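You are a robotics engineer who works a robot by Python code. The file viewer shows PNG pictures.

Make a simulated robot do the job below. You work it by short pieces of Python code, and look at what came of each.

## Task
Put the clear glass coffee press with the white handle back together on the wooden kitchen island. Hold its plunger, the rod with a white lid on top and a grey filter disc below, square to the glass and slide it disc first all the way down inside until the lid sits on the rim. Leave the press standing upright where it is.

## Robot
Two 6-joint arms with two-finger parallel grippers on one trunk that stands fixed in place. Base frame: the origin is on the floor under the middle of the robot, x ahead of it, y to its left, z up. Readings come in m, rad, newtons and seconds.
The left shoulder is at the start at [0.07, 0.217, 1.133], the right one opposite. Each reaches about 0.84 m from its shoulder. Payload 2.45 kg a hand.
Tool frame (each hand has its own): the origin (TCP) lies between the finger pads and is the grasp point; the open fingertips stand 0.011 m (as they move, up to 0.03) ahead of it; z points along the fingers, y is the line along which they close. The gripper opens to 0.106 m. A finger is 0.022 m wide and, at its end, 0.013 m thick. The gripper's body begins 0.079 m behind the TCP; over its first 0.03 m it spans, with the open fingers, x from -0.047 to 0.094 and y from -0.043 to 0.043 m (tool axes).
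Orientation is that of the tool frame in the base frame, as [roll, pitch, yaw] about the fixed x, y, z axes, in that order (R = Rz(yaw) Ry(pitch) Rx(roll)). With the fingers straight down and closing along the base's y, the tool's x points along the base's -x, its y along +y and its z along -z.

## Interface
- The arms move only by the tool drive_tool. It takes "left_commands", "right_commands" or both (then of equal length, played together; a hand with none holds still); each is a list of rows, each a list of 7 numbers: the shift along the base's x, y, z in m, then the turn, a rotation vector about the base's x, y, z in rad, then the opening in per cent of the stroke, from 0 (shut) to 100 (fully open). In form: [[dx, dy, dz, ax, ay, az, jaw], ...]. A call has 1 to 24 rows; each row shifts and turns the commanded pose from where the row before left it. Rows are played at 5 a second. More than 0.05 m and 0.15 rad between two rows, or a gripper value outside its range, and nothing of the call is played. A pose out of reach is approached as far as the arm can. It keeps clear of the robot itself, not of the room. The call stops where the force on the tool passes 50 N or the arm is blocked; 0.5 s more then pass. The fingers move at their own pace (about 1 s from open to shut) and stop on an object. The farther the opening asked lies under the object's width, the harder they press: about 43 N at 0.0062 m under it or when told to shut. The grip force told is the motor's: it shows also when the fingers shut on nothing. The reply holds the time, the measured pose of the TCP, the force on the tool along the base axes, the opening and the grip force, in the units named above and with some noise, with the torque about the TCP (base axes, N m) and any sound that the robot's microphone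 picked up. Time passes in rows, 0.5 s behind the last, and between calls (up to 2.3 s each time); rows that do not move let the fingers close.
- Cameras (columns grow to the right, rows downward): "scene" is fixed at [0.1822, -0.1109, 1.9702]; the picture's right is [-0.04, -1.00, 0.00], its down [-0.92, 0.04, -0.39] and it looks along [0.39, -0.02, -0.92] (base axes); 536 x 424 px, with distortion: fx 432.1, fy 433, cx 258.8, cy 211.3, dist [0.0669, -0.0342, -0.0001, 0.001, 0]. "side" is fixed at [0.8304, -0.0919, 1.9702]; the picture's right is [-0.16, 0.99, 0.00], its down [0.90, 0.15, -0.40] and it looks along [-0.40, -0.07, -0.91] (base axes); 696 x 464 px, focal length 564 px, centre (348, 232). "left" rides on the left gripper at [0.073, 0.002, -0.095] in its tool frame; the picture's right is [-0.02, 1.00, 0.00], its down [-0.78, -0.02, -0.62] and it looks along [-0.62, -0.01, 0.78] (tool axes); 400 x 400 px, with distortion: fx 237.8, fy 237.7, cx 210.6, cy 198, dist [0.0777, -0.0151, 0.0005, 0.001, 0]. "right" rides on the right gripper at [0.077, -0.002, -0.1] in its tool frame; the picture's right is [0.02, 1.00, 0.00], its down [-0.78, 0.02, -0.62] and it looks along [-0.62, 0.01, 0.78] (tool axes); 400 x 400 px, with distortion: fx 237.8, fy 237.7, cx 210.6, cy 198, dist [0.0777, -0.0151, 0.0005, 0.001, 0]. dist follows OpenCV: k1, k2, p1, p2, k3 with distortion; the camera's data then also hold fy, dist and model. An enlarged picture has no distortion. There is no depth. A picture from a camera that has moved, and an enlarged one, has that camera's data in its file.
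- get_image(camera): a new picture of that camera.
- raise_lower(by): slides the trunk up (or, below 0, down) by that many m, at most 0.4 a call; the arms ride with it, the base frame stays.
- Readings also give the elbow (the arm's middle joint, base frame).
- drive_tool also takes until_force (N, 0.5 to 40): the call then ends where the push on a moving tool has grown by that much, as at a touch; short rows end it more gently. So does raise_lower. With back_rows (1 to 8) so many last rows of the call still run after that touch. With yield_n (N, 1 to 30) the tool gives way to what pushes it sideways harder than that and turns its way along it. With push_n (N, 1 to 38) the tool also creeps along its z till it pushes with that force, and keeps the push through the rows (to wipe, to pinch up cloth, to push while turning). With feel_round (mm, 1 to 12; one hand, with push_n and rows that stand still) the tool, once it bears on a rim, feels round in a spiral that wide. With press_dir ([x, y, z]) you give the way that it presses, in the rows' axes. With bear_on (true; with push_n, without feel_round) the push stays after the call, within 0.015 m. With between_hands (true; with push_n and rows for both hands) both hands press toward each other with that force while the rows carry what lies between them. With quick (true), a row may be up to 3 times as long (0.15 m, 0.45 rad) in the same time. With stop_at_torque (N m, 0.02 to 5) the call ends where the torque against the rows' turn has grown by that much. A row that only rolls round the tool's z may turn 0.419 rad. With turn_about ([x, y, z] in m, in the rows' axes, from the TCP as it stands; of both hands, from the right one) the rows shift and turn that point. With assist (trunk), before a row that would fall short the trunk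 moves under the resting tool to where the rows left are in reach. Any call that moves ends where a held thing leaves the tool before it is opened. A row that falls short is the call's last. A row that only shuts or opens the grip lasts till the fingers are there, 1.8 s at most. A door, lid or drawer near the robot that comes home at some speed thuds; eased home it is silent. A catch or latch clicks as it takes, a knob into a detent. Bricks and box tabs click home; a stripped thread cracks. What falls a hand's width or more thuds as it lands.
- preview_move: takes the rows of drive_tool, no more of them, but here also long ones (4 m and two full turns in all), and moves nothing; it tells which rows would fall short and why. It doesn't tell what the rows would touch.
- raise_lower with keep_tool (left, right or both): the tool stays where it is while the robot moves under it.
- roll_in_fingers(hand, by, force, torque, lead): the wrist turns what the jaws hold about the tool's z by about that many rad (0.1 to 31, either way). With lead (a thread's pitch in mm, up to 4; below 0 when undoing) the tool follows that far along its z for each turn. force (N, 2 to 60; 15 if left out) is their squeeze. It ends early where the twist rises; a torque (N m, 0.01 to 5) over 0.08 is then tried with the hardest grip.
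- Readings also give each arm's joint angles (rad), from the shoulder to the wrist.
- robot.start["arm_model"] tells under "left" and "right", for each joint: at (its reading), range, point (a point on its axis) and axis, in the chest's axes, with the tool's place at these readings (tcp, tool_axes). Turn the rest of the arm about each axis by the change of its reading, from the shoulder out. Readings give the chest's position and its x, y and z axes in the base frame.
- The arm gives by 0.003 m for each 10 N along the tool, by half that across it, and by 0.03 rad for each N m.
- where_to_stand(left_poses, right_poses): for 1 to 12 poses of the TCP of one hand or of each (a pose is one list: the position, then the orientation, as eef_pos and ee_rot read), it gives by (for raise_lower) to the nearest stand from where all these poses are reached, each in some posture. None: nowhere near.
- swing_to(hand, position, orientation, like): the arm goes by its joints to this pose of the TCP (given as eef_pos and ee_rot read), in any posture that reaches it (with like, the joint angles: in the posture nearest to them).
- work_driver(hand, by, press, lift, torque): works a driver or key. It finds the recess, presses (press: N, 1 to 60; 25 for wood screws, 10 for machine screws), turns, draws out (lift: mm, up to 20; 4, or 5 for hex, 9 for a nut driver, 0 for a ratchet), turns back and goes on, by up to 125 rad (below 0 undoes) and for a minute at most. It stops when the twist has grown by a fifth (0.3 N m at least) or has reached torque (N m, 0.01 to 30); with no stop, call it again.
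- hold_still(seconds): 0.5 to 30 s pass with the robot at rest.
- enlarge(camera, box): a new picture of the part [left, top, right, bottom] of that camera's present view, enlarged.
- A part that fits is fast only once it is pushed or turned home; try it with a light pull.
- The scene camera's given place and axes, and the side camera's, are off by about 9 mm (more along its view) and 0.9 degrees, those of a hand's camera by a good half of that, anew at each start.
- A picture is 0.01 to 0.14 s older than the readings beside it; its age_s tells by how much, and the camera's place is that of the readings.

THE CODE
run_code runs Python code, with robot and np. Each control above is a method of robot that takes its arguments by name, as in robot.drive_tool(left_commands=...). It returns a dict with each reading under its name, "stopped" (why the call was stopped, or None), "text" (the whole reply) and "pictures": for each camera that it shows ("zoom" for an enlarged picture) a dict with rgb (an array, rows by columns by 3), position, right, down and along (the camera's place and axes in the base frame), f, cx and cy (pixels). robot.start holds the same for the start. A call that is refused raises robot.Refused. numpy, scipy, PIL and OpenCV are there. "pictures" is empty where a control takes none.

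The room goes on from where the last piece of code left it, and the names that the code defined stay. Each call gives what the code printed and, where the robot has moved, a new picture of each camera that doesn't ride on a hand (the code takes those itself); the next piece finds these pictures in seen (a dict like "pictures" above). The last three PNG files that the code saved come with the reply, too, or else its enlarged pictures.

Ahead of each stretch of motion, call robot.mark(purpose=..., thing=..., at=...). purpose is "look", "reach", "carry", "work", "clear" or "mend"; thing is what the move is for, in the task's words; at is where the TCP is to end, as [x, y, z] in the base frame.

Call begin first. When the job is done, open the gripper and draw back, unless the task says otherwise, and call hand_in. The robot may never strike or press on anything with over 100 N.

Request:
begin()

```text
The code runs in /workdir/runs/start0.
clock: 0.0
left_eef_pos: [0.4007, 0.3365, 1.0484]
left_ee_rot: [-3.141, -0.002, -3.14]
left_force: [-0.2, 0.5, 0.6]
left_moment: [0.02, 0.01, 0.04]
left_finger_gap: 0.1059
left_grip_force: 0.1
left_joint angles: [0.005, 2.4, 0.0, 2.039, 2.344, -1.237, 0.328]
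left_elbow: [0.1, 0.4197, 1.3538]
right_eef_pos: [0.3233, -0.4943, 1.2098]
right_ee_rot: [-3.141, -0.001, 3.141]
right_force: [-0.4, -0.1, -1.0]
right_moment: [-0.03, -0.02, -0.01]
right_finger_gap: 0.1061
right_grip_force: 0.1
right_joint angles: [0.435, 2.098, 0.0, 1.59, 2.105, -1.995, 0.017]
right_elbow: [0.0333, -0.4712, 1.2821]
trunk travel left (down, up): [-0.606, 0.334]
chest position: [0.0024, -0.0012, 1.1321]
chest axes: [[1.0, 0.0004, -0.0017], [-0.0004, 1.0, 0.0005], [0.0017, -0.0005, 1.0]]
at 0 s; pictures: scene, side
```

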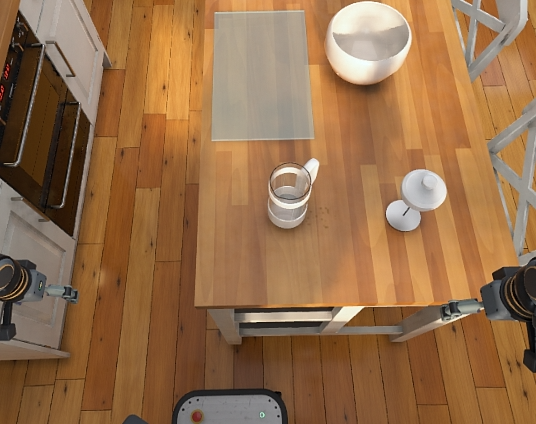

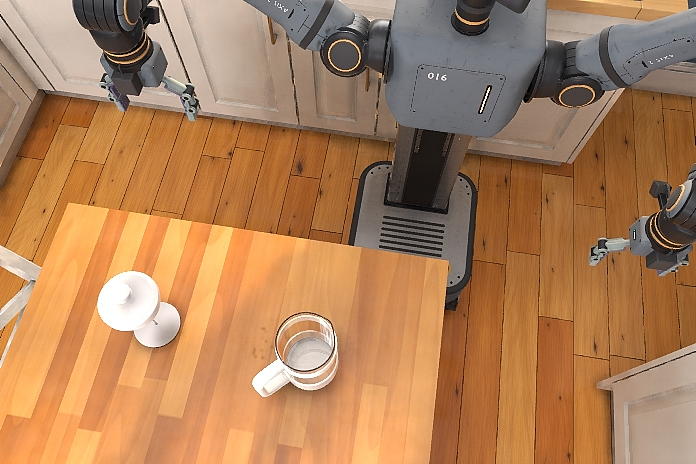

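```python
from PIL import Image
print(robot.start.keys())
print({k:v for k,v in robot.start['pictures']['scene'].items() if k!='rgb'})
print({k:v for k,v in robot.start['pictures']['side'].items() if k!='rgb'})
Z={}
for n,cam,box in [('sc_g','scene',[245,145,335,235]),('sc_p','scene',[372,155,462,245]),('si_g','side',[240,295,356,411]),('si_p','side',[82,252,198,368])]:
    r=robot.enlarge(camera=cam,box=box)
    Z[n]=r['pictures']['zoom']
    print(n,{k:(v if k!='rgb' else v.shape) for k,v in Z[n].items()})
Image.fromarray(np.hstack([Z['sc_g']['rgb'],Z['sc_p']['rgb']])).save('a.png')
Image.fromarray(np.hstack([Z['si_g']['rgb'],Z['si_p']['rgb']])).save('b.png')
```

```text
dict_keys(['stopped', 'text', 'clock', 'left_eef_pos', 'left_ee_rot', 'left_force', 'left_moment', 'left_finger_gap', 'left_grip_force', 'left_joint angles', 'left_elbow', 'right_eef_pos', 'right_ee_rot', 'right_force', 'right_moment', 'right_finger_gap', 'right_grip_force', 'right_joint angles', 'right_elbow', 'trunk travel left (down, up)', 'chest position', 'chest axes', 'pictures', 'arm_model'])
{'position': array([ 0.1822, -0.1109,  1.9702]), 'right': array([-0.0435, -0.9991,  0.    ]), 'down': array([-0.919 ,  0.04  , -0.3922]), 'along': array([ 0.3918, -0.0171, -0.9199]), 'f': 432.1, 'cx': 258.8, 'cy': 211.3, 'fy': 433.0, 'dist': array([ 0.0669, -0.0342, -0.0001,  0.001 ,  0.    ]), 'model': 'radial', 'age_s': 0.039}
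{'position': array([ 0.8304, -0.0919,  1.9702]), 'right': array([-0.1622,  0.9868,  0.    ]), 'down': array([ 0.9026,  0.1484, -0.404 ]), 'along': array([-0.3987, -0.0655, -0.9147]), 'f': 564.1, 'cx': 348.0, 'cy': 232.0, 'age_s': 0.033}
sc_g {'position': array([ 0.1822, -0.1109,  1.9702]), 'right': array([-0.0435, -0.9991,  0.    ]), 'down': array([-0.919 ,  0.04  , -0.3922]), 'along': array([ 0.3918, -0.0171, -0.9199]), 'f': 2028.6, 'cx': 121.8, 'cy': 310.1, 'age_s': 0.039, 'rgb': (421, 536, 3)}
sc_p {'position': array([ 0.1822, -0.1109,  1.9702]), 'right': array([-0.0435, -0.9991,  0.    ]), 'down': array([-0.919 ,  0.04  , -0.3922]), 'along': array([ 0.3918, -0.0171, -0.9199]), 'f': 2037.8, 'cx': -469.9, 'cy': 263.1, 'age_s': 0.039, 'rgb': (421, 536, 3)}
si_g {'position': array([ 0.8304, -0.0919,  1.9702]), 'right': array([-0.1622,  0.9868,  0.    ]), 'down': array([ 0.9026,  0.1484, -0.404 ]), 'along': array([-0.3987, -0.0655, -0.9147]), 'f': 2256.3, 'cx': 548.0, 'cy': -252.0, 'age_s': 0.033, 'rgb': (464, 696, 3)}
si_p {'position': array([ 0.8304, -0.0919,  1.9702]), 'right': array([-0.1622,  0.9868,  0.    ]), 'down': array([ 0.9026,  0.1484, -0.404 ]), 'along': array([-0.3987, -0.0655, -0.9147]), 'f': 2256.3, 'cx': 1180.0, 'cy': -80.0, 'age_s': 0.033, 'rgb': (464, 696, 3)}
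at 0 s; pictures: a.png, b.png
```

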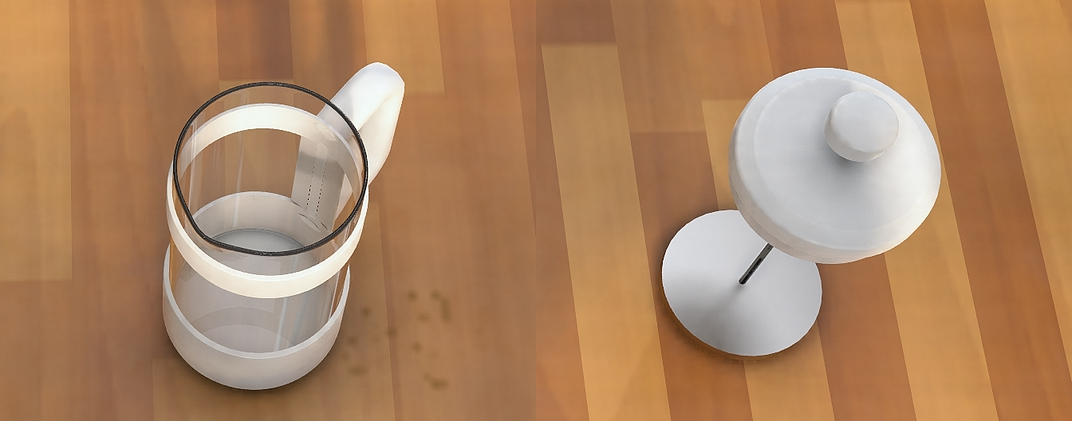

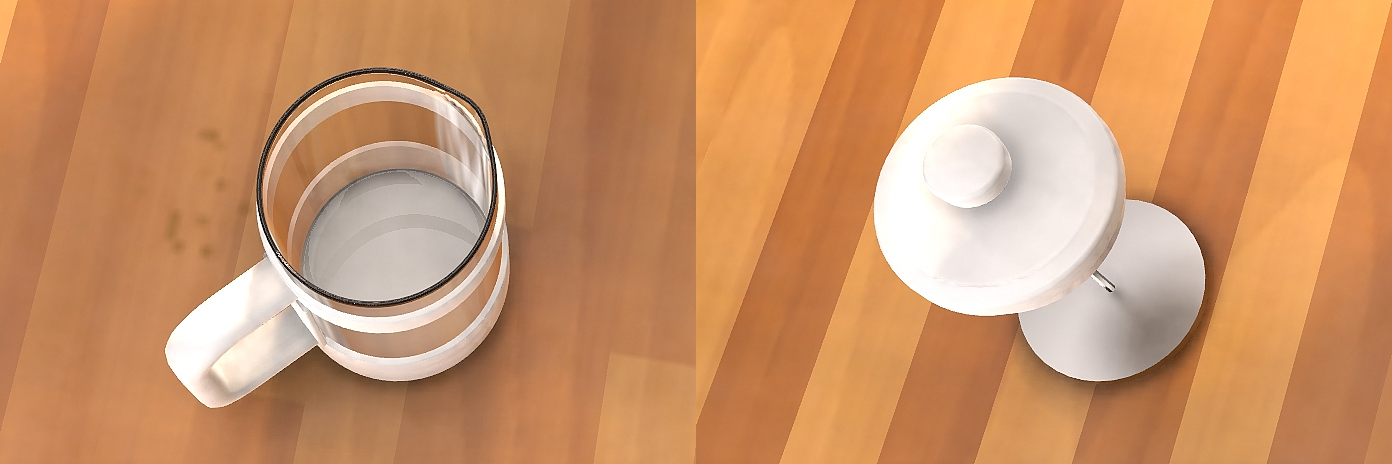

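```python
import cv2
from scipy.spatial.transform import Rotation as Rot
from scipy.optimize import least_squares
def ray(c,u,v):
    if 'dist' in c:
        K=np.array([[c['f'],0,c['cx']],[0,c.get('fy',c['f']),c['cy']],[0,0,1]])
        x,y=cv2.undistortPoints(np.array([[[u,v]]],float),K,np.array(c['dist'],float))[0,0]
    else:
        x=(u-c['cx'])/c['f'];y=(v-c['cy'])/c['f']
    d=x*np.array(c['right'])+y*np.array(c['down'])+np.array(c['along'])
    return np.array(c['position']),d/np.linalg.norm(d)
def proj(c,P):
    P=np.atleast_2d(P)-np.array(c['position'])
    z=P@np.array(c['along']);x=P@np.array(c['right'])/z;y=P@np.array(c['down'])/z
    if 'dist' in c:
        k1,k2,p1,p2,k3=c['dist'];r2=x*x+y*y;g=1+k1*r2+k2*r2**2+k3*r2**3
        x,y=x*g+2*p1*x*y+p2*(r2+2*x*x),y*g+p1*(r2+2*y*y)+2*p2*x*y
    return np.c_[c['cx']+c['f']*x,c['cy']+c.get('fy',c['f'])*y]
def tri(*rs):
    A=np.zeros((3,3));b=np.zeros(3)
    for o,d in rs:
        M=np.eye(3)-np.outer(d,d);A+=M;b+=M@o
    p=np.linalg.solve(A,b)
    return p,[np.linalg.norm(np.cross(p-o,d)) for o,d in rs]
def onz(r,z):
    o,d=r;return o+d*(z-o[2])/d[2]
print('rod foot',tri(ray(Z['sc_p'],742-536,283),ray(Z['si_p'],1112-696,290)))
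print('knob top',tri(ray(Z['sc_p'],865-536,122),ray(Z['si_p'],963-696,161)))
print('rim',tri(ray(Z['sc_g'],271,168),ray(Z['si_g'],376,187)))
S0=robot.start['pictures']
print('corner',tri(ray(S0['scene'],194.5,305),ray(S0['side'],448.5,260)))
r=robot.get_image(camera='right');H0=r['pictures']['right']
r=robot.get_image(camera='left');L0=r['pictures']['left']
Image.fromarray(np.hstack([L0['rgb'],H0['rgb']])).resize((1600,800),Image.LANCZOS).save('a.png')
print(robot.start['arm_model']['right'])
```

```text
rod foot (array([ 0.61367201, -0.51306742,  0.88605896]), [np.float64(0.005963777204100941), np.float64(0.005963777204100861)])
knob top (array([ 0.61267437, -0.51006085,  1.0911051 ]), [np.float64(0.005543915114743105), np.float64(0.0055439151147432305)])
rim (array([ 0.63917361, -0.19927995,  1.06912374]), [np.float64(0.005877466301643815), np.float64(0.0058774663016438345)])
corner (array([0.39446291, 0.03967559, 0.90522026]), [np.float64(0.002473776300733578), np.float64(0.0024737763007335063)])
{'at': [0.43459, 2.09736, 0.0, 1.58947, 2.10469, -1.99526, 0.01728], 'range': [[-1.15192, 2.96706], [-0.40143, 2.56563], [0.0, 0.0], [0.03491, 2.51327], [-2.86234, 2.86234], [-2.00713, 0.95993], [-3.00197, 3.00197]], 'point': [[0.0681, -0.1471, 0.0006], [0.0681, -0.2161, 0.0007], [0.0491, -0.2933, 0.0414], [0.0317, -0.4733, 0.1488], [0.1198, -0.4972, 0.2053], [0.3193, -0.4936, 0.296], [0.3194, -0.4937, 0.241]], 'axis': [[0.0, -1.0, 0.0005], [-0.9063, -0.0002, -0.4227], [0.0, 0.0, 0.0], [-0.3654, 0.5029, 0.7833], [0.9101, 0.0164, 0.4141], [0.0177, -0.9998, 0.0006], [0.0025, -0.0006, -1.0]], 'slides': [False, False, False, False, False, False, False], 'tcp': [0.3198, -0.4937, 0.079], 'tool_axes': [[-1.0, -0.0005, -0.0025], [-0.0005, 1.0, -0.0006], [0.0025, -0.0006, -1.0]]}
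at 0 s; pictures: a.png
```

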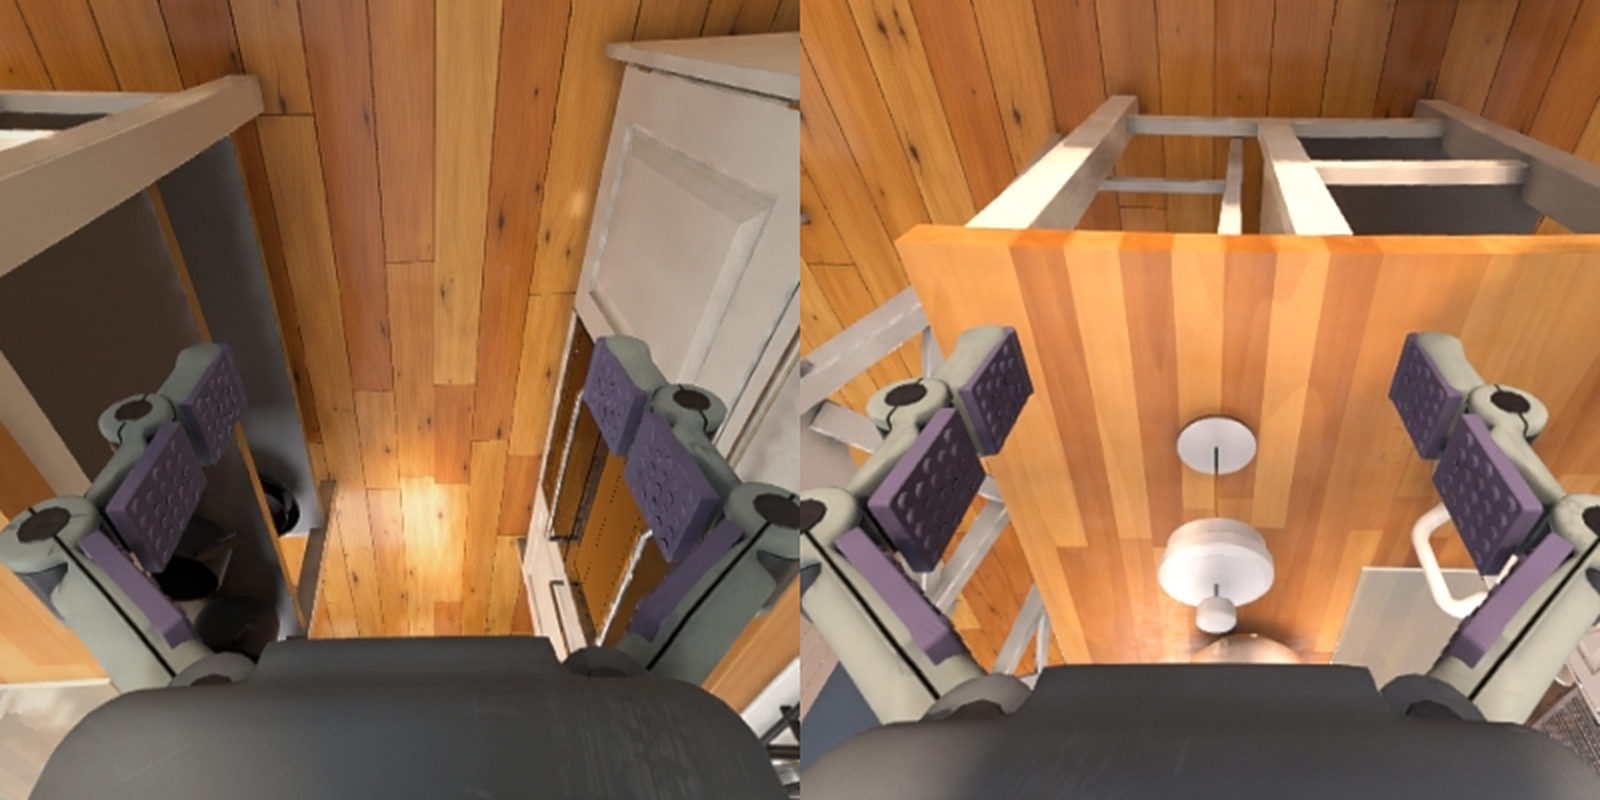

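```python
r=robot.enlarge(camera='right',box=[148,200,268,320]);Z['h_p']=r['pictures']['zoom']
r=robot.enlarge(camera='right',box=[173,252,243,322]);Z['h_l']=r['pictures']['zoom']
r=robot.enlarge(camera='right',box=[173,195,243,265]);Z['h_d']=r['pictures']['zoom']
for n in ['h_p','h_l','h_d']: print(n,{k:(v if k!='rgb' else v.shape) for k,v in Z[n].items()})
Image.fromarray(Z['h_p']['rgb']).resize((800,800),Image.LANCZOS).save('a.png')
Image.fromarray(np.hstack([Z['h_l']['rgb'],Z['h_d']['rgb']])).resize((1600,800),Image.LANCZOS).save('b.png')
```

```text
h_p {'position': array([ 0.2482, -0.4972,  1.3113]), 'right': array([-2.170e-02,  9.997e-01,  4.000e-04]), 'down': array([0.7838, 0.0168, 0.6208]), 'along': array([ 0.6206,  0.0139, -0.784 ]), 'f': 796.5, 'cx': 208.6, 'cy': -3.9, 'age_s': 0.055, 'rgb': (400, 400, 3)}
h_l {'position': array([ 0.2482, -0.4972,  1.3113]), 'right': array([-2.170e-02,  9.997e-01,  4.000e-04]), 'down': array([0.7838, 0.0168, 0.6208]), 'along': array([ 0.6206,  0.0139, -0.784 ]), 'f': 1365.3, 'cx': 214.9, 'cy': -303.4, 'age_s': 0.055, 'rgb': (400, 400, 3)}
h_d {'position': array([ 0.2482, -0.4972,  1.3113]), 'right': array([-2.170e-02,  9.997e-01,  4.000e-04]), 'down': array([0.7838, 0.0168, 0.6208]), 'along': array([ 0.6206,  0.0139, -0.784 ]), 'f': 1362.1, 'cx': 214.8, 'cy': 17.9, 'age_s': 0.055, 'rgb': (400, 400, 3)}
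at 0 s; pictures: a.png, b.png
```

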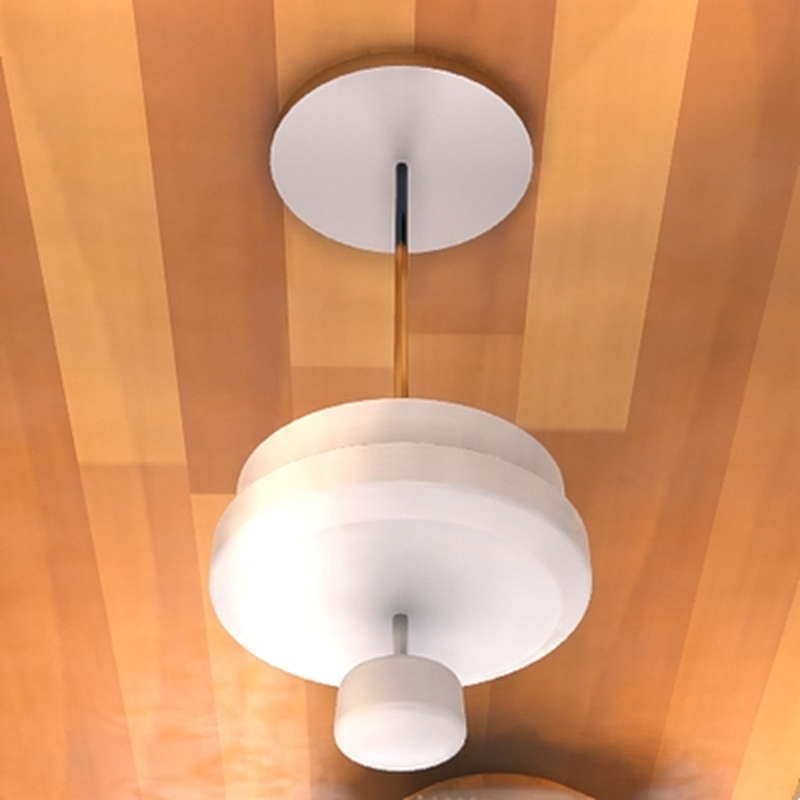

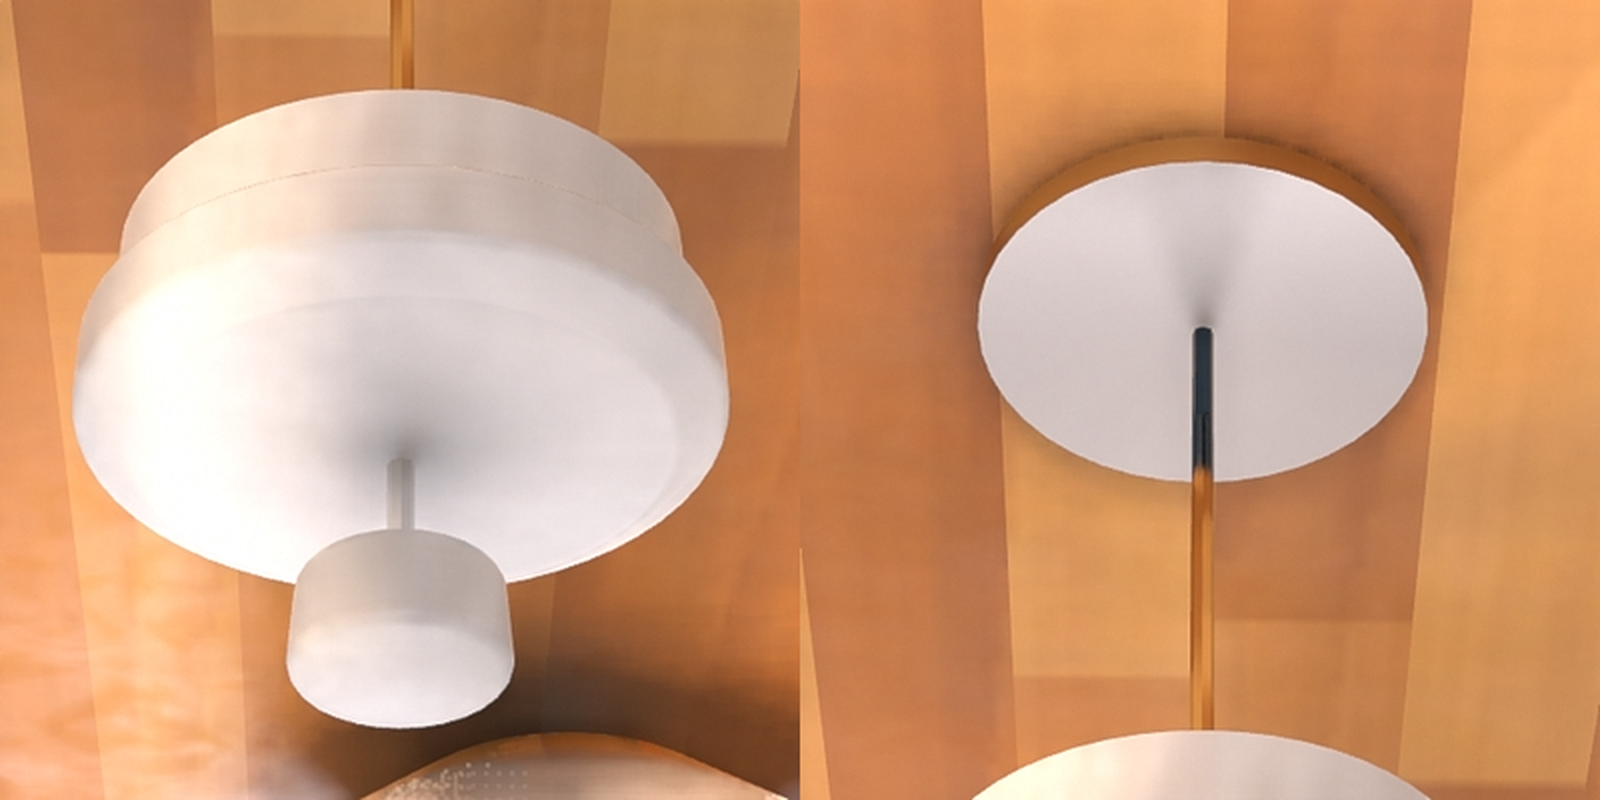

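```python
print('rod foot',tri(ray(Z['sc_p'],742-536,283),ray(Z['si_p'],1112-696,290),ray(Z['h_d'],(1203-800)/2,332/2)))
print('knob top',tri(ray(Z['sc_p'],865-536,122),ray(Z['si_p'],963-696,161),ray(Z['h_l'],200,670/2)))
o=[np.pi,0,np.pi]
poses=[[0.61,-0.51,1.16]+o,[0.61,-0.51,1.085]+o,[0.61,-0.45,1.30]+o,[0.64,-0.2,1.31]+o,[0.64,-0.2,1.10]+o]
print(robot.where_to_stand(right_poses=poses)['text'])
for p in poses: print(robot.where_to_stand(right_poses=[p])['text'])
print(robot.preview_move(right_commands=[[0.287,-0.016,-0.05,0,0,0,100],[0,0,-0.075,0,0,0,100],[0,0,0.22,0,0,0,100],[0.03,0.31,0,0,0,0,100]])['text'])
```

```text
rod foot (array([ 0.61356481, -0.4969817 ,  0.92771847]), [np.float64(0.016700216168605276), np.float64(0.01008634853644443), np.float64(0.009446251569268904)])
knob top (array([ 0.61146062, -0.49595838,  1.12164416]), [np.float64(0.013714117935061136), np.float64(0.010232671541630498), np.float64(0.007681140363045718)])
by: None
by: None
by: None
by: None
by: None
by: 0.3
right hand would fall short: row 1, 2, 3, 4 (row 1: joint 2 at its end (1 is at the shoulder); short by 0.103 m and 0.0 rad; no clear posture reaches the last pose from here; with assist the robot looks for a place from which the rows are in reach)
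at 0 s; pictures: scene, side
```

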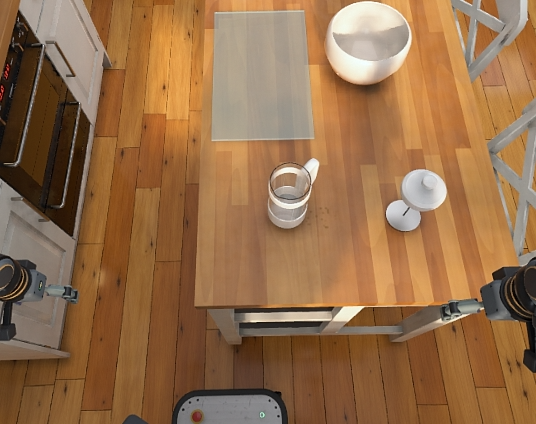

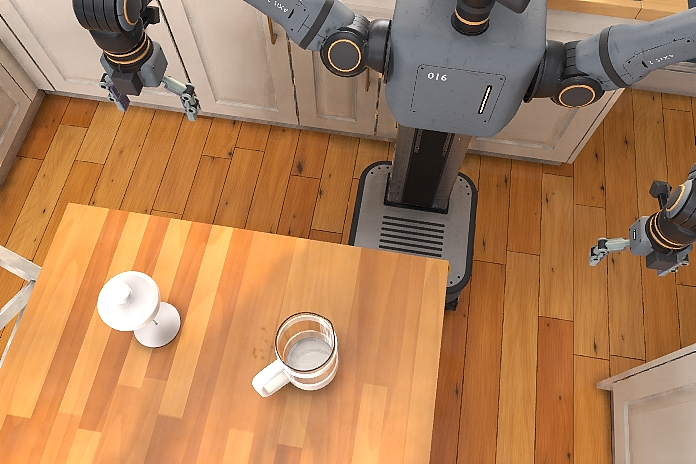

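```python
AM=robot.start['arm_model']['right']
q0=np.array(AM['at']);rng=np.array(AM['range'])
def fk(q,chest):
    R=np.eye(3);t=np.zeros(3);pts=[]
    for i in range(7):
        a=np.array(AM['axis'][i]);p=np.array(AM['point'][i])
        pts.append(R@p+t+chest)
        if np.linalg.norm(a)<.5: continue
        Ri=Rot.from_rotvec(a/np.linalg.norm(a)*(q[i]-q0[i])).as_matrix()
        t=R@(p-Ri@p)+t;R=R@Ri
    return R@np.array(AM['tcp'])+t+chest,R@np.array(AM['tool_axes']).T,pts
idx=[0,1,3,4,5,6]
def ik(P,R,chest,qi):
    def f(x):
        q=np.zeros(7);q[idx]=x
        p,r,_=fk(q,chest)
        return np.r_[p-P,0.2*Rot.from_matrix(r@R.T).as_rotvec()]
    s=least_squares(f,np.clip(qi[idx],rng[idx,0]+1e-4,rng[idx,1]-1e-4),bounds=(rng[idx,0],rng[idx,1]))
    q=np.zeros(7);q[idx]=s.x
    return q,np.linalg.norm(s.fun)
Rdown=np.diag([-1.,1,-1])
def ori(lean,yaw):  # lean from vertical (deg), fingers toward yaw
    return Rot.from_euler('z',yaw,degrees=True).as_matrix()@Rot.from_euler('y',-lean,degrees=True).as_matrix()@Rdown
ch0=np.array(robot.start['chest position'])
np.set_printoptions(precision=4,suppress=True,linewidth=160)
for up in [0.15,0.25,0.32]:
  for lean in [20,30,40,50,65]:
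    out=[]
    for P,yaws in [([0.612,-0.5,1.10],[-30,-10,10]),([0.612,-0.42,1.31],[-20,0,20]),([0.64,-0.19,1.31],[0,20,40]),([0.64,-0.19,1.11],[0,20,40])]:
        s=''
        for y in yaws:
            q,e=ik(np.array(P),ori(lean,y),ch0+[0,0,up],q0)
            m=np.minimum(q-rng[:,0],rng[:,1]-q)[idx].min()
            s+=f'{y}:'+(f'{m:.2f} ' if e<1e-3 else f'X{e*1000:.0f} ')
        out.append(s)
    print(up,lean,' | '.join(out))
```

```text
0.15 20 -30:0.04 -10:0.10 10:0.22  | -20:X44 0:X32 20:X26  | 0:X149 20:X144 40:X146  | 0:X131 20:X119 40:X114 
0.15 30 -30:0.10 -10:0.40 10:0.41  | -20:X28 0:X10 20:X8  | 0:X133 20:X124 40:X129  | 0:X116 20:X100 40:X93 
0.15 40 -30:0.48 -10:0.65 10:0.68  | -20:X14 0:0.06 20:X2  | 0:X117 20:X106 40:X116  | 0:X105 20:X84 40:0.28 
0.15 50 -30:0.67 -10:0.83 10:1.00  | -20:X1 0:0.19 20:0.05  | 0:X104 20:X79 40:X67  | 0:X95 20:0.49 40:0.48 
0.15 65 -30:0.68 -10:0.74 10:0.94  | -20:0.42 0:0.65 20:0.84  | 0:X87 20:0.37 40:0.44  | 0:X87 20:0.55 40:0.74 
0.25 20 -30:0.39 -10:0.43 10:0.43  | -20:X24 0:X11 20:X5  | 0:X135 20:X128 40:X130  | 0:X135 20:X126 40:0.19 
0.25 30 -30:0.54 -10:0.62 10:0.63  | -20:X10 0:0.05 20:0.03  | 0:X119 20:X110 40:X115  | 0:X126 20:0.35 40:0.32 
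0.25 40 -30:0.71 -10:0.86 10:0.88  | -20:0.02 0:0.18 20:0.10  | 0:X105 20:X85 40:X104  | 0:X116 20:0.47 40:0.49 
0.25 50 -30:0.88 -10:0.93 10:1.10  | -20:0.10 0:0.36 20:0.64  | 0:X94 20:X69 40:0.29  | 0:0.29 20:0.52 40:0.66 
0.25 65 -30:0.82 -10:0.88 10:1.09  | -20:0.50 0:0.58 20:0.78  | 0:X82 20:0.52 40:0.64  | 0:0.28 20:0.56 40:0.73 
0.32 20 -30:0.56 -10:0.59 10:0.59  | -20:X16 0:X4 20:0.00  | 0:X130 20:X124 40:X126  | 0:0.33 20:0.39 40:0.36 
0.32 30 -30:0.70 -10:0.78 10:0.77  | -20:X3 0:0.09 20:0.03  | 0:X115 20:X100 40:X93  | 0:0.32 20:0.43 40:0.48 
0.32 40 -30:0.88 -10:1.01 10:0.99  | -20:0.05 0:0.23 20:0.50  | 0:X103 20:X83 40:0.22  | 0:0.31 20:0.47 40:0.58 
0.32 50 -30:1.01 -10:1.06 10:1.23  | -20:0.13 0:0.69 20:0.84  | 0:X94 20:0.41 40:0.42  | 0:0.30 20:0.50 40:0.63 
0.32 65 -30:0.97 -10:1.05 10:1.15  | -20:0.51 0:0.59 20:0.80  | 0:X84 20:0.53 40:0.72  | 0:0.30 20:0.54 40:0.68
at 0 s; pictures: none, as the robot has not moved
```

```python
from scipy.spatial.transform import Slerp
def follow(wps,q,n=10,verbose=False):
    # wps: (P,R,up)
    res=[]
    for (Pa,Ra,ua),(Pb,Rb,ub) in zip(wps[:-1],wps[1:]):
        sl=Slerp([0,1],Rot.from_matrix([Ra,Rb]));mm=9;me=0
        for s in np.linspace(0,1,n+1)[1:]:
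            q,e=ik(np.array(Pa)*(1-s)+np.array(Pb)*s,sl(s).as_matrix(),ch0+[0,0,ua*(1-s)+ub*s],q)
            mm=min(mm,np.minimum(q-rng[:,0],rng[:,1]-q)[idx].min());me=max(me,e)
        res.append((round(mm,2),round(me*1000)))
        if verbose: print(Pb,q,'elbow',fk(q,ch0+[0,0,ub])[2][3],res[-1])
    return res
P0=np.array(robot.start['right_eef_pos'])
for up in [0.25,0.32]:
  for lean in [25,30,35,45]:
    for y1,y2 in [(-10,0),(0,0),(0,20),(15,15),(0,35)]:
        w=[(P0,Rdown,0),(P0,Rdown,up),([0.612,-0.5,1.10],ori(lean,y1),up),([0.612,-0.5,1.15],ori(lean,y1),up),([0.62,-0.35,1.31],ori(lean,(y1+y2)/2),up),([0.64,-0.19,1.31],ori(lean,y2),up),([0.64,-0.19,1.11],ori(lean,y2),up)]
        print(up,lean,y1,y2,[(float(a),b) for a,b in follow(w,q0,6)])
```

```text
0.25 25 -10 0 [(0.0, 66), (0.27, 45), (0.41, 0), (0.0, 18), (0.0, 26), (0.0, 10)]
0.25 25 0 0 [(0.0, 66), (0.27, 45), (0.42, 0), (0.0, 16), (0.0, 26), (0.0, 10)]
0.25 25 0 20 [(0.0, 66), (0.27, 45), (0.42, 0), (0.0, 13), (0.0, 24), (0.0, 12)]
0.25 25 15 15 [(0.0, 66), (0.27, 45), (0.4, 0), (0.0, 12), (0.0, 24), (0.0, 12)]
0.25 25 0 35 [(0.0, 66), (0.27, 45), (0.42, 0), (0.0, 12), (0.0, 24), (0.0, 13)]
0.25 30 -10 0 [(0.0, 66), (0.27, 47), (0.51, 0), (0.0, 4), (0.0, 13), (0.01, 0)]
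0.25 30 0 0 [(0.0, 66), (0.27, 47), (0.53, 0), (0.0, 1), (0.0, 13), (0.01, 0)]
0.25 30 0 20 [(0.0, 66), (0.27, 47), (0.53, 0), (0.01, 0), (0.0, 11), (0.01, 0)]
0.25 30 15 15 [(0.0, 66), (0.28, 47), (0.51, 0), (0.02, 0), (0.0, 11), (0.01, 0)]
0.25 30 0 35 [(0.0, 66), (0.27, 47), (0.53, 0), (0.02, 0), (0.0, 10), (0.0, 0)]
0.25 35 -10 0 [(0.0, 66), (0.28, 49), (0.63, 0), (0.05, 0), (0.0, 0), (0.08, 0)]
0.25 35 0 0 [(0.0, 66), (0.28, 49), (0.66, 0), (0.07, 0), (0.0, 0), (0.08, 0)]
0.25 35 0 20 [(0.0, 66), (0.28, 49), (0.66, 0), (0.11, 0), (0.02, 0), (0.07, 0)]
0.25 35 15 15 [(0.0, 66), (0.28, 49), (0.63, 0), (0.12, 0), (0.01, 0), (0.07, 0)]
0.25 35 0 35 [(0.0, 66), (0.28, 49), (0.66, 0), (0.12, 0), (0.02, 0), (0.07, 0)]
0.25 45 -10 0 [(0.0, 66), (0.29, 53), (0.9, 0), (0.24, 0), (0.15, 0), (0.23, 0)]
0.25 45 0 0 [(0.0, 66), (0.29, 54), (0.96, 0), (0.27, 0), (0.15, 0), (0.23, 0)]
0.25 45 0 20 [(0.0, 66), (0.29, 54), (0.96, 0), (0.34, 0), (0.17, 0), (0.23, 0)]
0.25 45 15 15 [(0.0, 66), (0.29, 54), (0.9, 0), (0.36, 0), (0.16, 0), (0.23, 0)]
0.25 45 0 35 [(0.0, 66), (0.29, 54), (0.96, 0), (0.37, 0), (0.19, 0), (0.25, 0)]
0.32 25 -10 0 [(0.0, 67), (0.49, 43), (0.56, 0), (0.04, 0), (0.0, 1), (0.08, 0)]
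0.32 25 0 0 [(0.0, 67), (0.49, 44), (0.57, 0), (0.05, 0), (0.0, 0), (0.08, 0)]
0.32 25 0 20 [(0.0, 67), (0.49, 44), (0.57, 0), (0.07, 0), (0.0, 0), (0.07, 0)]
0.32 25 15 15 [(0.0, 67), (0.49, 44), (0.55, 0), (0.07, 0), (0.0, 0), (0.07, 0)]
0.32 25 0 35 [(0.0, 67), (0.49, 44), (0.57, 0), (0.07, 0), (0.0, 0), (0.06, 0)]
0.32 30 -10 0 [(0.0, 67), (0.49, 46), (0.67, 0), (0.12, 0), (0.06, 0), (0.15, 0)]
0.32 30 0 0 [(0.0, 67), (0.49, 46), (0.68, 0), (0.13, 0), (0.06, 0), (0.15, 0)]
0.32 30 0 20 [(0.0, 67), (0.49, 46), (0.68, 0), (0.16, 0), (0.07, 0), (0.14, 0)]
0.32 30 15 15 [(0.0, 67), (0.5, 46), (0.65, 0), (0.16, 0), (0.07, 0), (0.14, 0)]
0.32 30 0 35 [(0.0, 67), (0.49, 46), (0.68, 0), (0.16, 0), (0.06, 0), (0.12, 0)]
0.32 35 -10 0 [(0.0, 67), (0.5, 48), (0.78, 0), (0.2, 0), (0.13, 0), (0.22, 0)]
0.32 35 0 0 [(0.0, 67), (0.5, 48), (0.8, 0), (0.22, 0), (0.13, 0), (0.22, 0)]
0.32 35 0 20 [(0.0, 67), (0.5, 48), (0.8, 0), (0.26, 0), (0.14, 0), (0.21, 0)]
0.32 35 15 15 [(0.0, 67), (0.5, 48), (0.76, 0), (0.27, 0), (0.14, 0), (0.21, 0)]
0.32 35 0 35 [(0.0, 67), (0.5, 48), (0.8, 0), (0.28, 0), (0.14, 0), (0.2, 0)]
0.32 45 -10 0 [(0.0, 67), (0.51, 52), (0.99, 0), (0.41, 0), (0.28, 0), (0.28, 0)]
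0.32 45 0 0 [(0.0, 67), (0.51, 52), (1.06, 0), (0.45, 0), (0.28, 0), (0.28, 0)]
0.32 45 0 20 [(0.0, 67), (0.51, 52), (1.06, 0), (0.52, 0), (0.31, 0), (0.39, 0)]
0.32 45 15 15 [(0.0, 67), (0.52, 52), (1.0, 0), (0.54, 0), (0.31, 0), (0.39, 0)]
0.32 45 0 35 [(0.0, 67), (0.51, 52), (1.06, 0), (0.54, 0), (0.32, 0), (0.39, 0)]
at 0 s; pictures: none, as the robot has not moved
```

```python
for up0,up1 in [(0,0.22)]:
  for lean in [45,50,55,60]:
    for y1,y2 in [(0,45),(15,45)]:
        R1=ori(lean,y1);G=np.array([0.612,-0.5,1.10])-0.012*R1[:,2]
        w=[(P0,Rdown,0),(G-0.08*R1[:,2],R1,up0),(G,R1,up0),(G+[0,0,.22],R1,up1),([0.635,-0.195,1.33],ori(lean,y2),up1),([0.635,-0.195,1.11],ori(lean,y2),up1)]
        print(lean,y1,y2,[(float(a),b) for a,b in follow(w,q0,6)])
r=robot.enlarge(camera='right',box=[45,155,125,235]);Z['fL']=r['pictures']['zoom']
r=robot.enlarge(camera='right',box=[280,158,360,238]);Z['fR']=r['pictures']['zoom']
print(r.keys())
Image.fromarray(np.hstack([Z['fL']['rgb'],Z['fR']['rgb']])).resize((1600,800),Image.LANCZOS).save('a.png')
```

```text
45 0 45 [(0.17, 0), (0.39, 0), (0.39, 0), (0.0, 104), (0.0, 103)]
45 15 45 [(0.17, 0), (0.19, 0), (0.19, 0), (0.0, 104), (0.0, 103)]
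50 0 45 [(0.17, 4), (0.59, 1), (0.59, 0), (0.19, 0), (0.25, 0)]
50 15 45 [(0.16, 0), (0.28, 0), (0.28, 0), (0.0, 101), (0.0, 102)]
55 0 45 [(0.16, 22), (0.8, 17), (0.82, 0), (0.3, 0), (0.36, 0)]
55 15 45 [(0.15, 13), (0.75, 9), (0.75, 0), (0.3, 0), (0.36, 0)]
60 0 45 [(0.14, 39), (0.8, 33), (0.81, 0), (0.41, 0), (0.48, 0)]
60 15 45 [(0.14, 29), (0.94, 24), (0.99, 0), (0.41, 0), (0.48, 0)]
dict_keys(['stopped', 'text', '5.04 times; it has an f, cx and cy of its own', 'pictures'])
at 0 s; pictures: a.png
```

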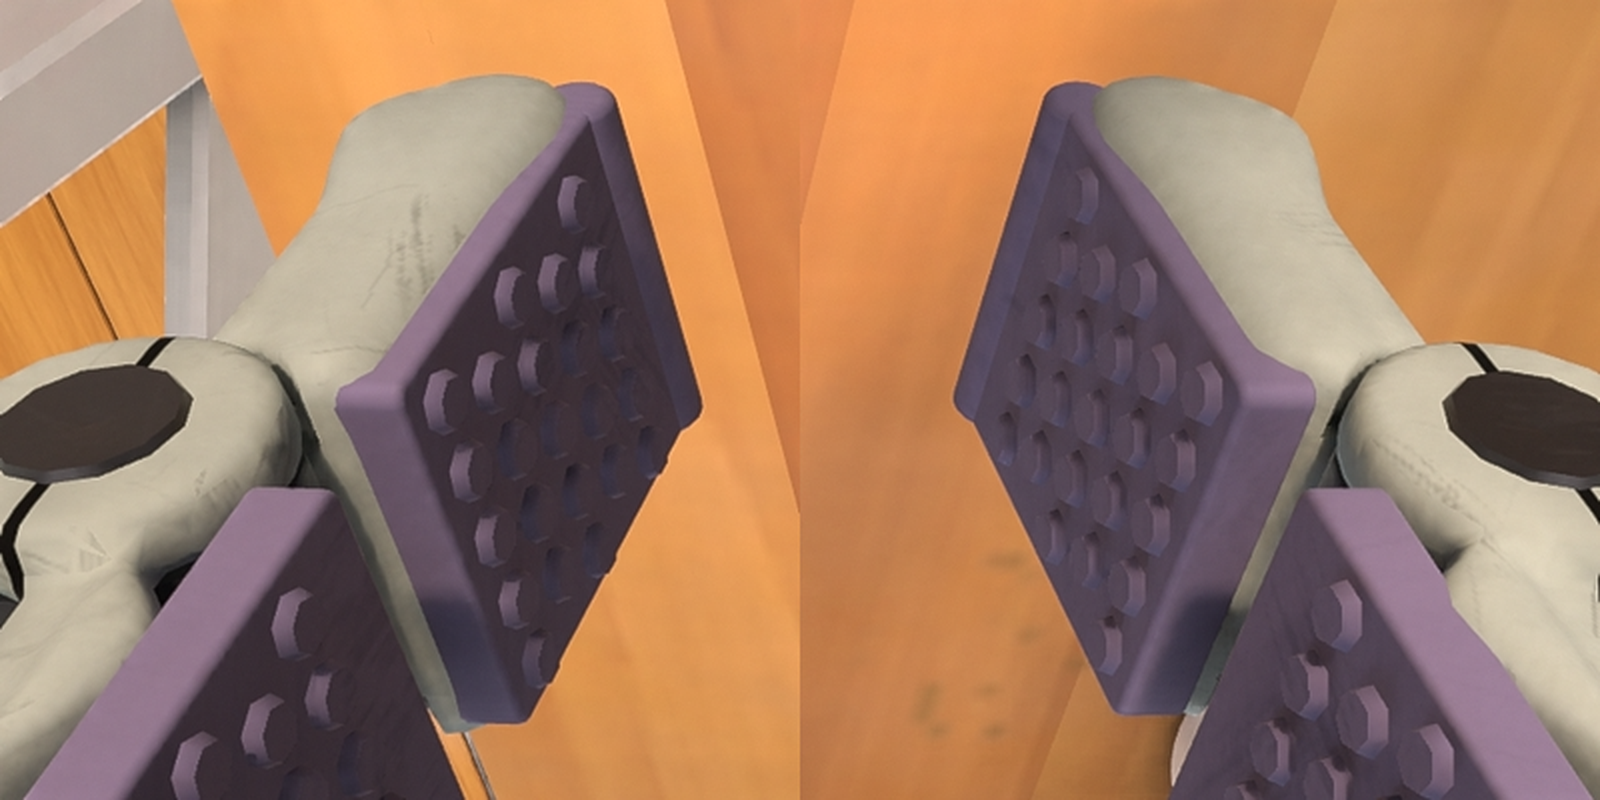

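```python
def toolR(r): return Rot.from_euler('xyz',r['right_ee_rot']).as_matrix()
R0=toolR(robot.start)
print('cam in tool',R0.T@(H0['position']-P0),R0.T@H0['right'],R0.T@H0['down'],R0.T@H0['along'])
def tray(c,u,v,R=R0,P=P0):
    o,d=ray(c,u,v);return R.T@(o-P),R.T@d
for (a,b),(c,d) in [((612,92),(246,95)),((702,410),(154,405)),((405,395),(445,395)),((528,718),(320,712))]:
    o,d1=tray(Z['fL'],a/2,b/2);o2,d2=tray(Z['fR'],c/2,d/2)
    s=np.linalg.lstsq(np.c_[-d1,d2],np.array([0,0.106,0]),rcond=None)[0]
    print(o+d1*s[0],o+d2*s[1])
def topdown(c,z,x0=0.35,x1=1.15,y0=-0.8,y1=0.1,res=0.001):
    xs=np.arange(x1,x0,-res);ys=np.arange(y1,y0,-res)
    X,Y=np.meshgrid(xs,ys,indexing='ij')
    uv=proj(c,np.c_[X.ravel(),Y.ravel(),np.full(X.size,z)]).astype(np.float32).reshape(*X.shape,2)
    return cv2.remap(c['rgb'],uv[...,0],uv[...,1],cv2.INTER_CUBIC)
Z['sc_t']=robot.enlarge(camera='scene',box=[185,80,536,358])['pictures']['zoom']
Z['si_t']=robot.enlarge(camera='side',box=[0,160,456,464])['pictures']['zoom']
Image.fromarray(np.hstack([topdown(Z['sc_t'],0.9),topdown(Z['si_t'],0.9)])).save('a.png')
Image.fromarray(topdown(H0,0.9)).save('b.png')
```

```text
cam in tool [ 0.0752 -0.003  -0.1014] [ 0.0223  0.9997 -0.001 ] [-0.7832  0.0169 -0.6216] [-0.6214  0.0147  0.7834]
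[ 0.0077 -0.0568  0.0115] [0.0079 0.0492 0.0116]
[-0.014  -0.0567  0.0114] [-0.0137  0.0493  0.0115]
[ 0.0086 -0.0565 -0.0165] [ 0.009   0.0495 -0.0162]
[-0.0117 -0.0564 -0.0165] [-0.0115  0.0496 -0.0162]
at 0 s; pictures: a.png, b.png
```

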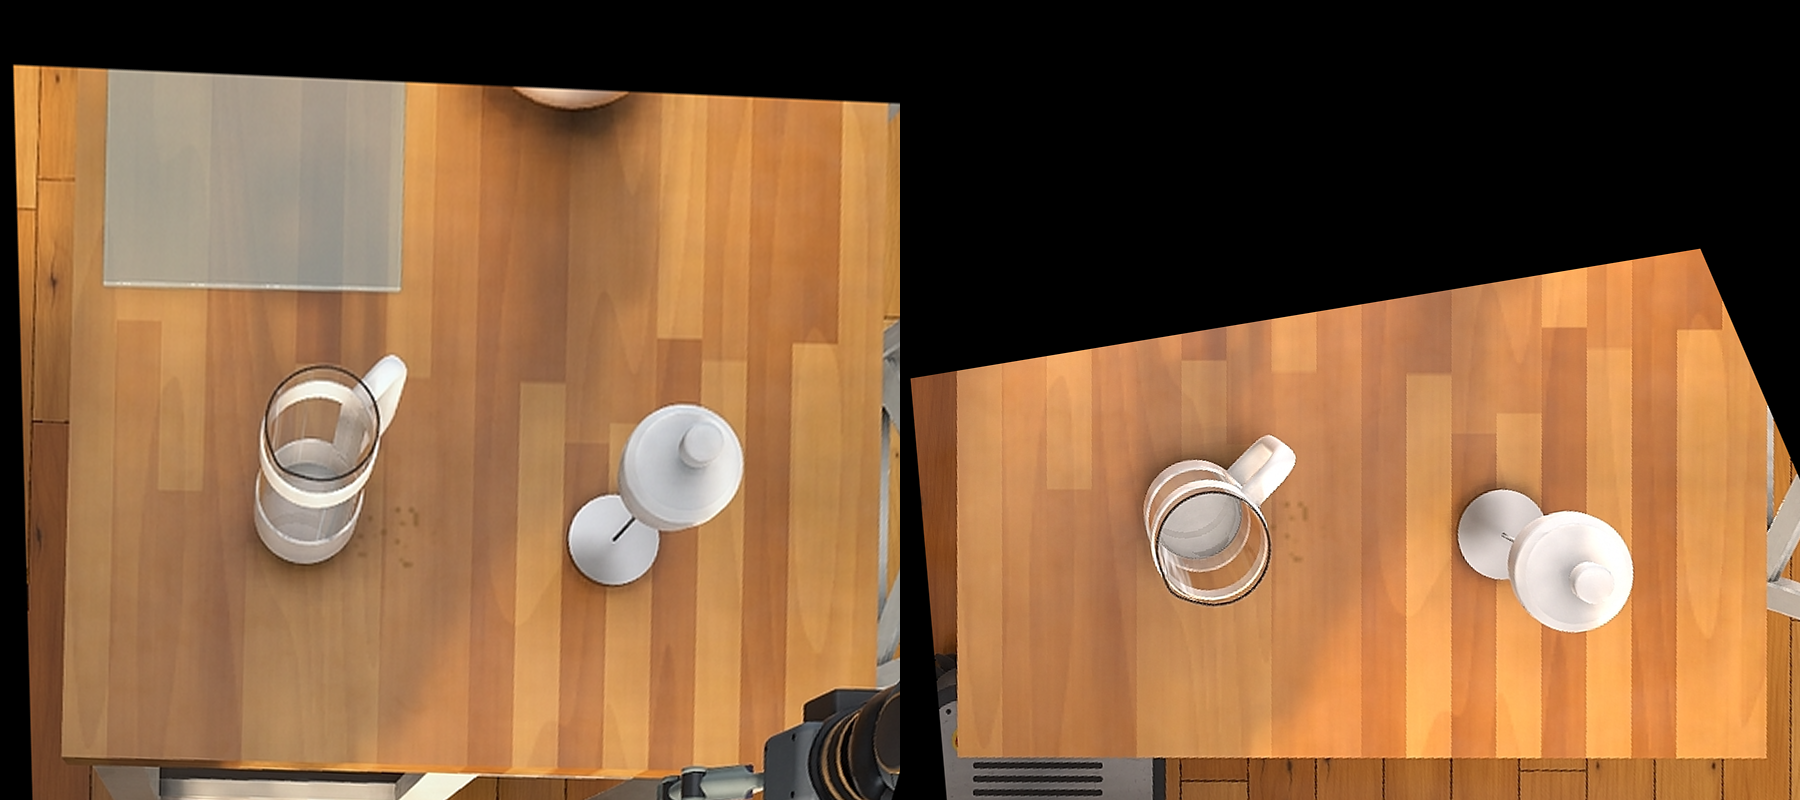

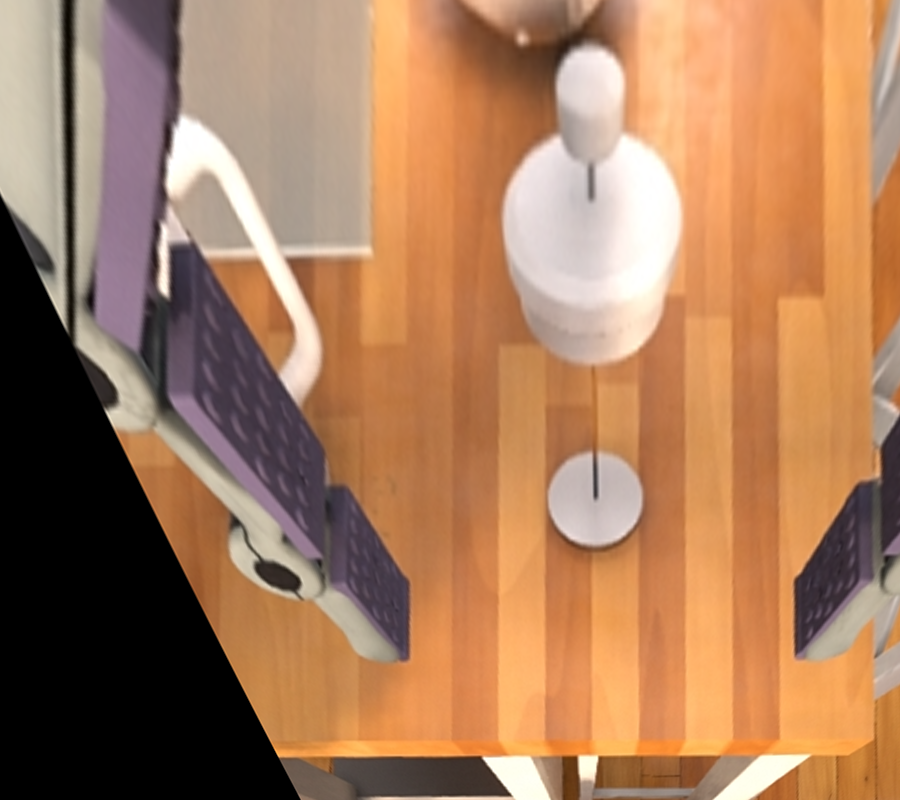

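```python
for i in range(4):
    c=robot.get_image(camera='right')['pictures']['right'];print(c['position'],c['along'])
for n,cam,box in [('si_r1','side',[70,55,186,132]),('si_r2','side',[130,60,246,137]),('si_l','side',[560,215,676,292]),('sc_l','scene',[20,258,109,328]),('sc_r','scene',[415,275,504,345])]:
    Z[n]=robot.enlarge(camera=cam,box=box)['pictures']['zoom']
PL=np.array(robot.start['left_eef_pos']);RL=Rot.from_euler('xyz',robot.start['left_ee_rot']).as_matrix()
def padpts(P,R,s): return np.array([P+R@np.array([x,s*0.053,z]) for x,z in [(0.0108,0.011),(-0.0108,0.011),(-0.0102,-0.017),(0.0102,-0.017)]])
def draw(c,polys,k=2,col=(0,255,0),closed=True):
    im=cv2.resize(c['rgb'],None,fx=k,fy=k,interpolation=cv2.INTER_CUBIC)
    for p in polys:
        uv=(proj(c,p)+.5)*k-.5
        cv2.polylines(im,[np.round(uv*16).astype(np.int32)],closed,col,1,cv2.LINE_AA,4)
    return im
pl=[padpts(P0,R0,1),padpts(P0,R0,-1),padpts(PL,RL,1),padpts(PL,RL,-1)]
Image.fromarray(np.hstack([draw(Z['si_r1'],pl)[100:800,250:900],draw(Z['si_r2'],pl)[150:850,350:1000],draw(Z['si_l'],pl)[100:800,200:850]])).save('a.png')
Image.fromarray(np.hstack([draw(Z['sc_l'],pl)[100:700,200:900],draw(Z['sc_r'],pl)[100:700,150:850]])).save('b.png')
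```

```text
[ 0.2482 -0.4972  1.3113] [ 0.6206  0.0139 -0.784 ]
[ 0.2482 -0.4972  1.3113] [ 0.6206  0.0139 -0.784 ]
[ 0.2482 -0.4972  1.3113] [ 0.6206  0.0139 -0.784 ]
[ 0.2482 -0.4972  1.3113] [ 0.6206  0.0139 -0.784 ]
at 0 s; pictures: a.png, b.png
```

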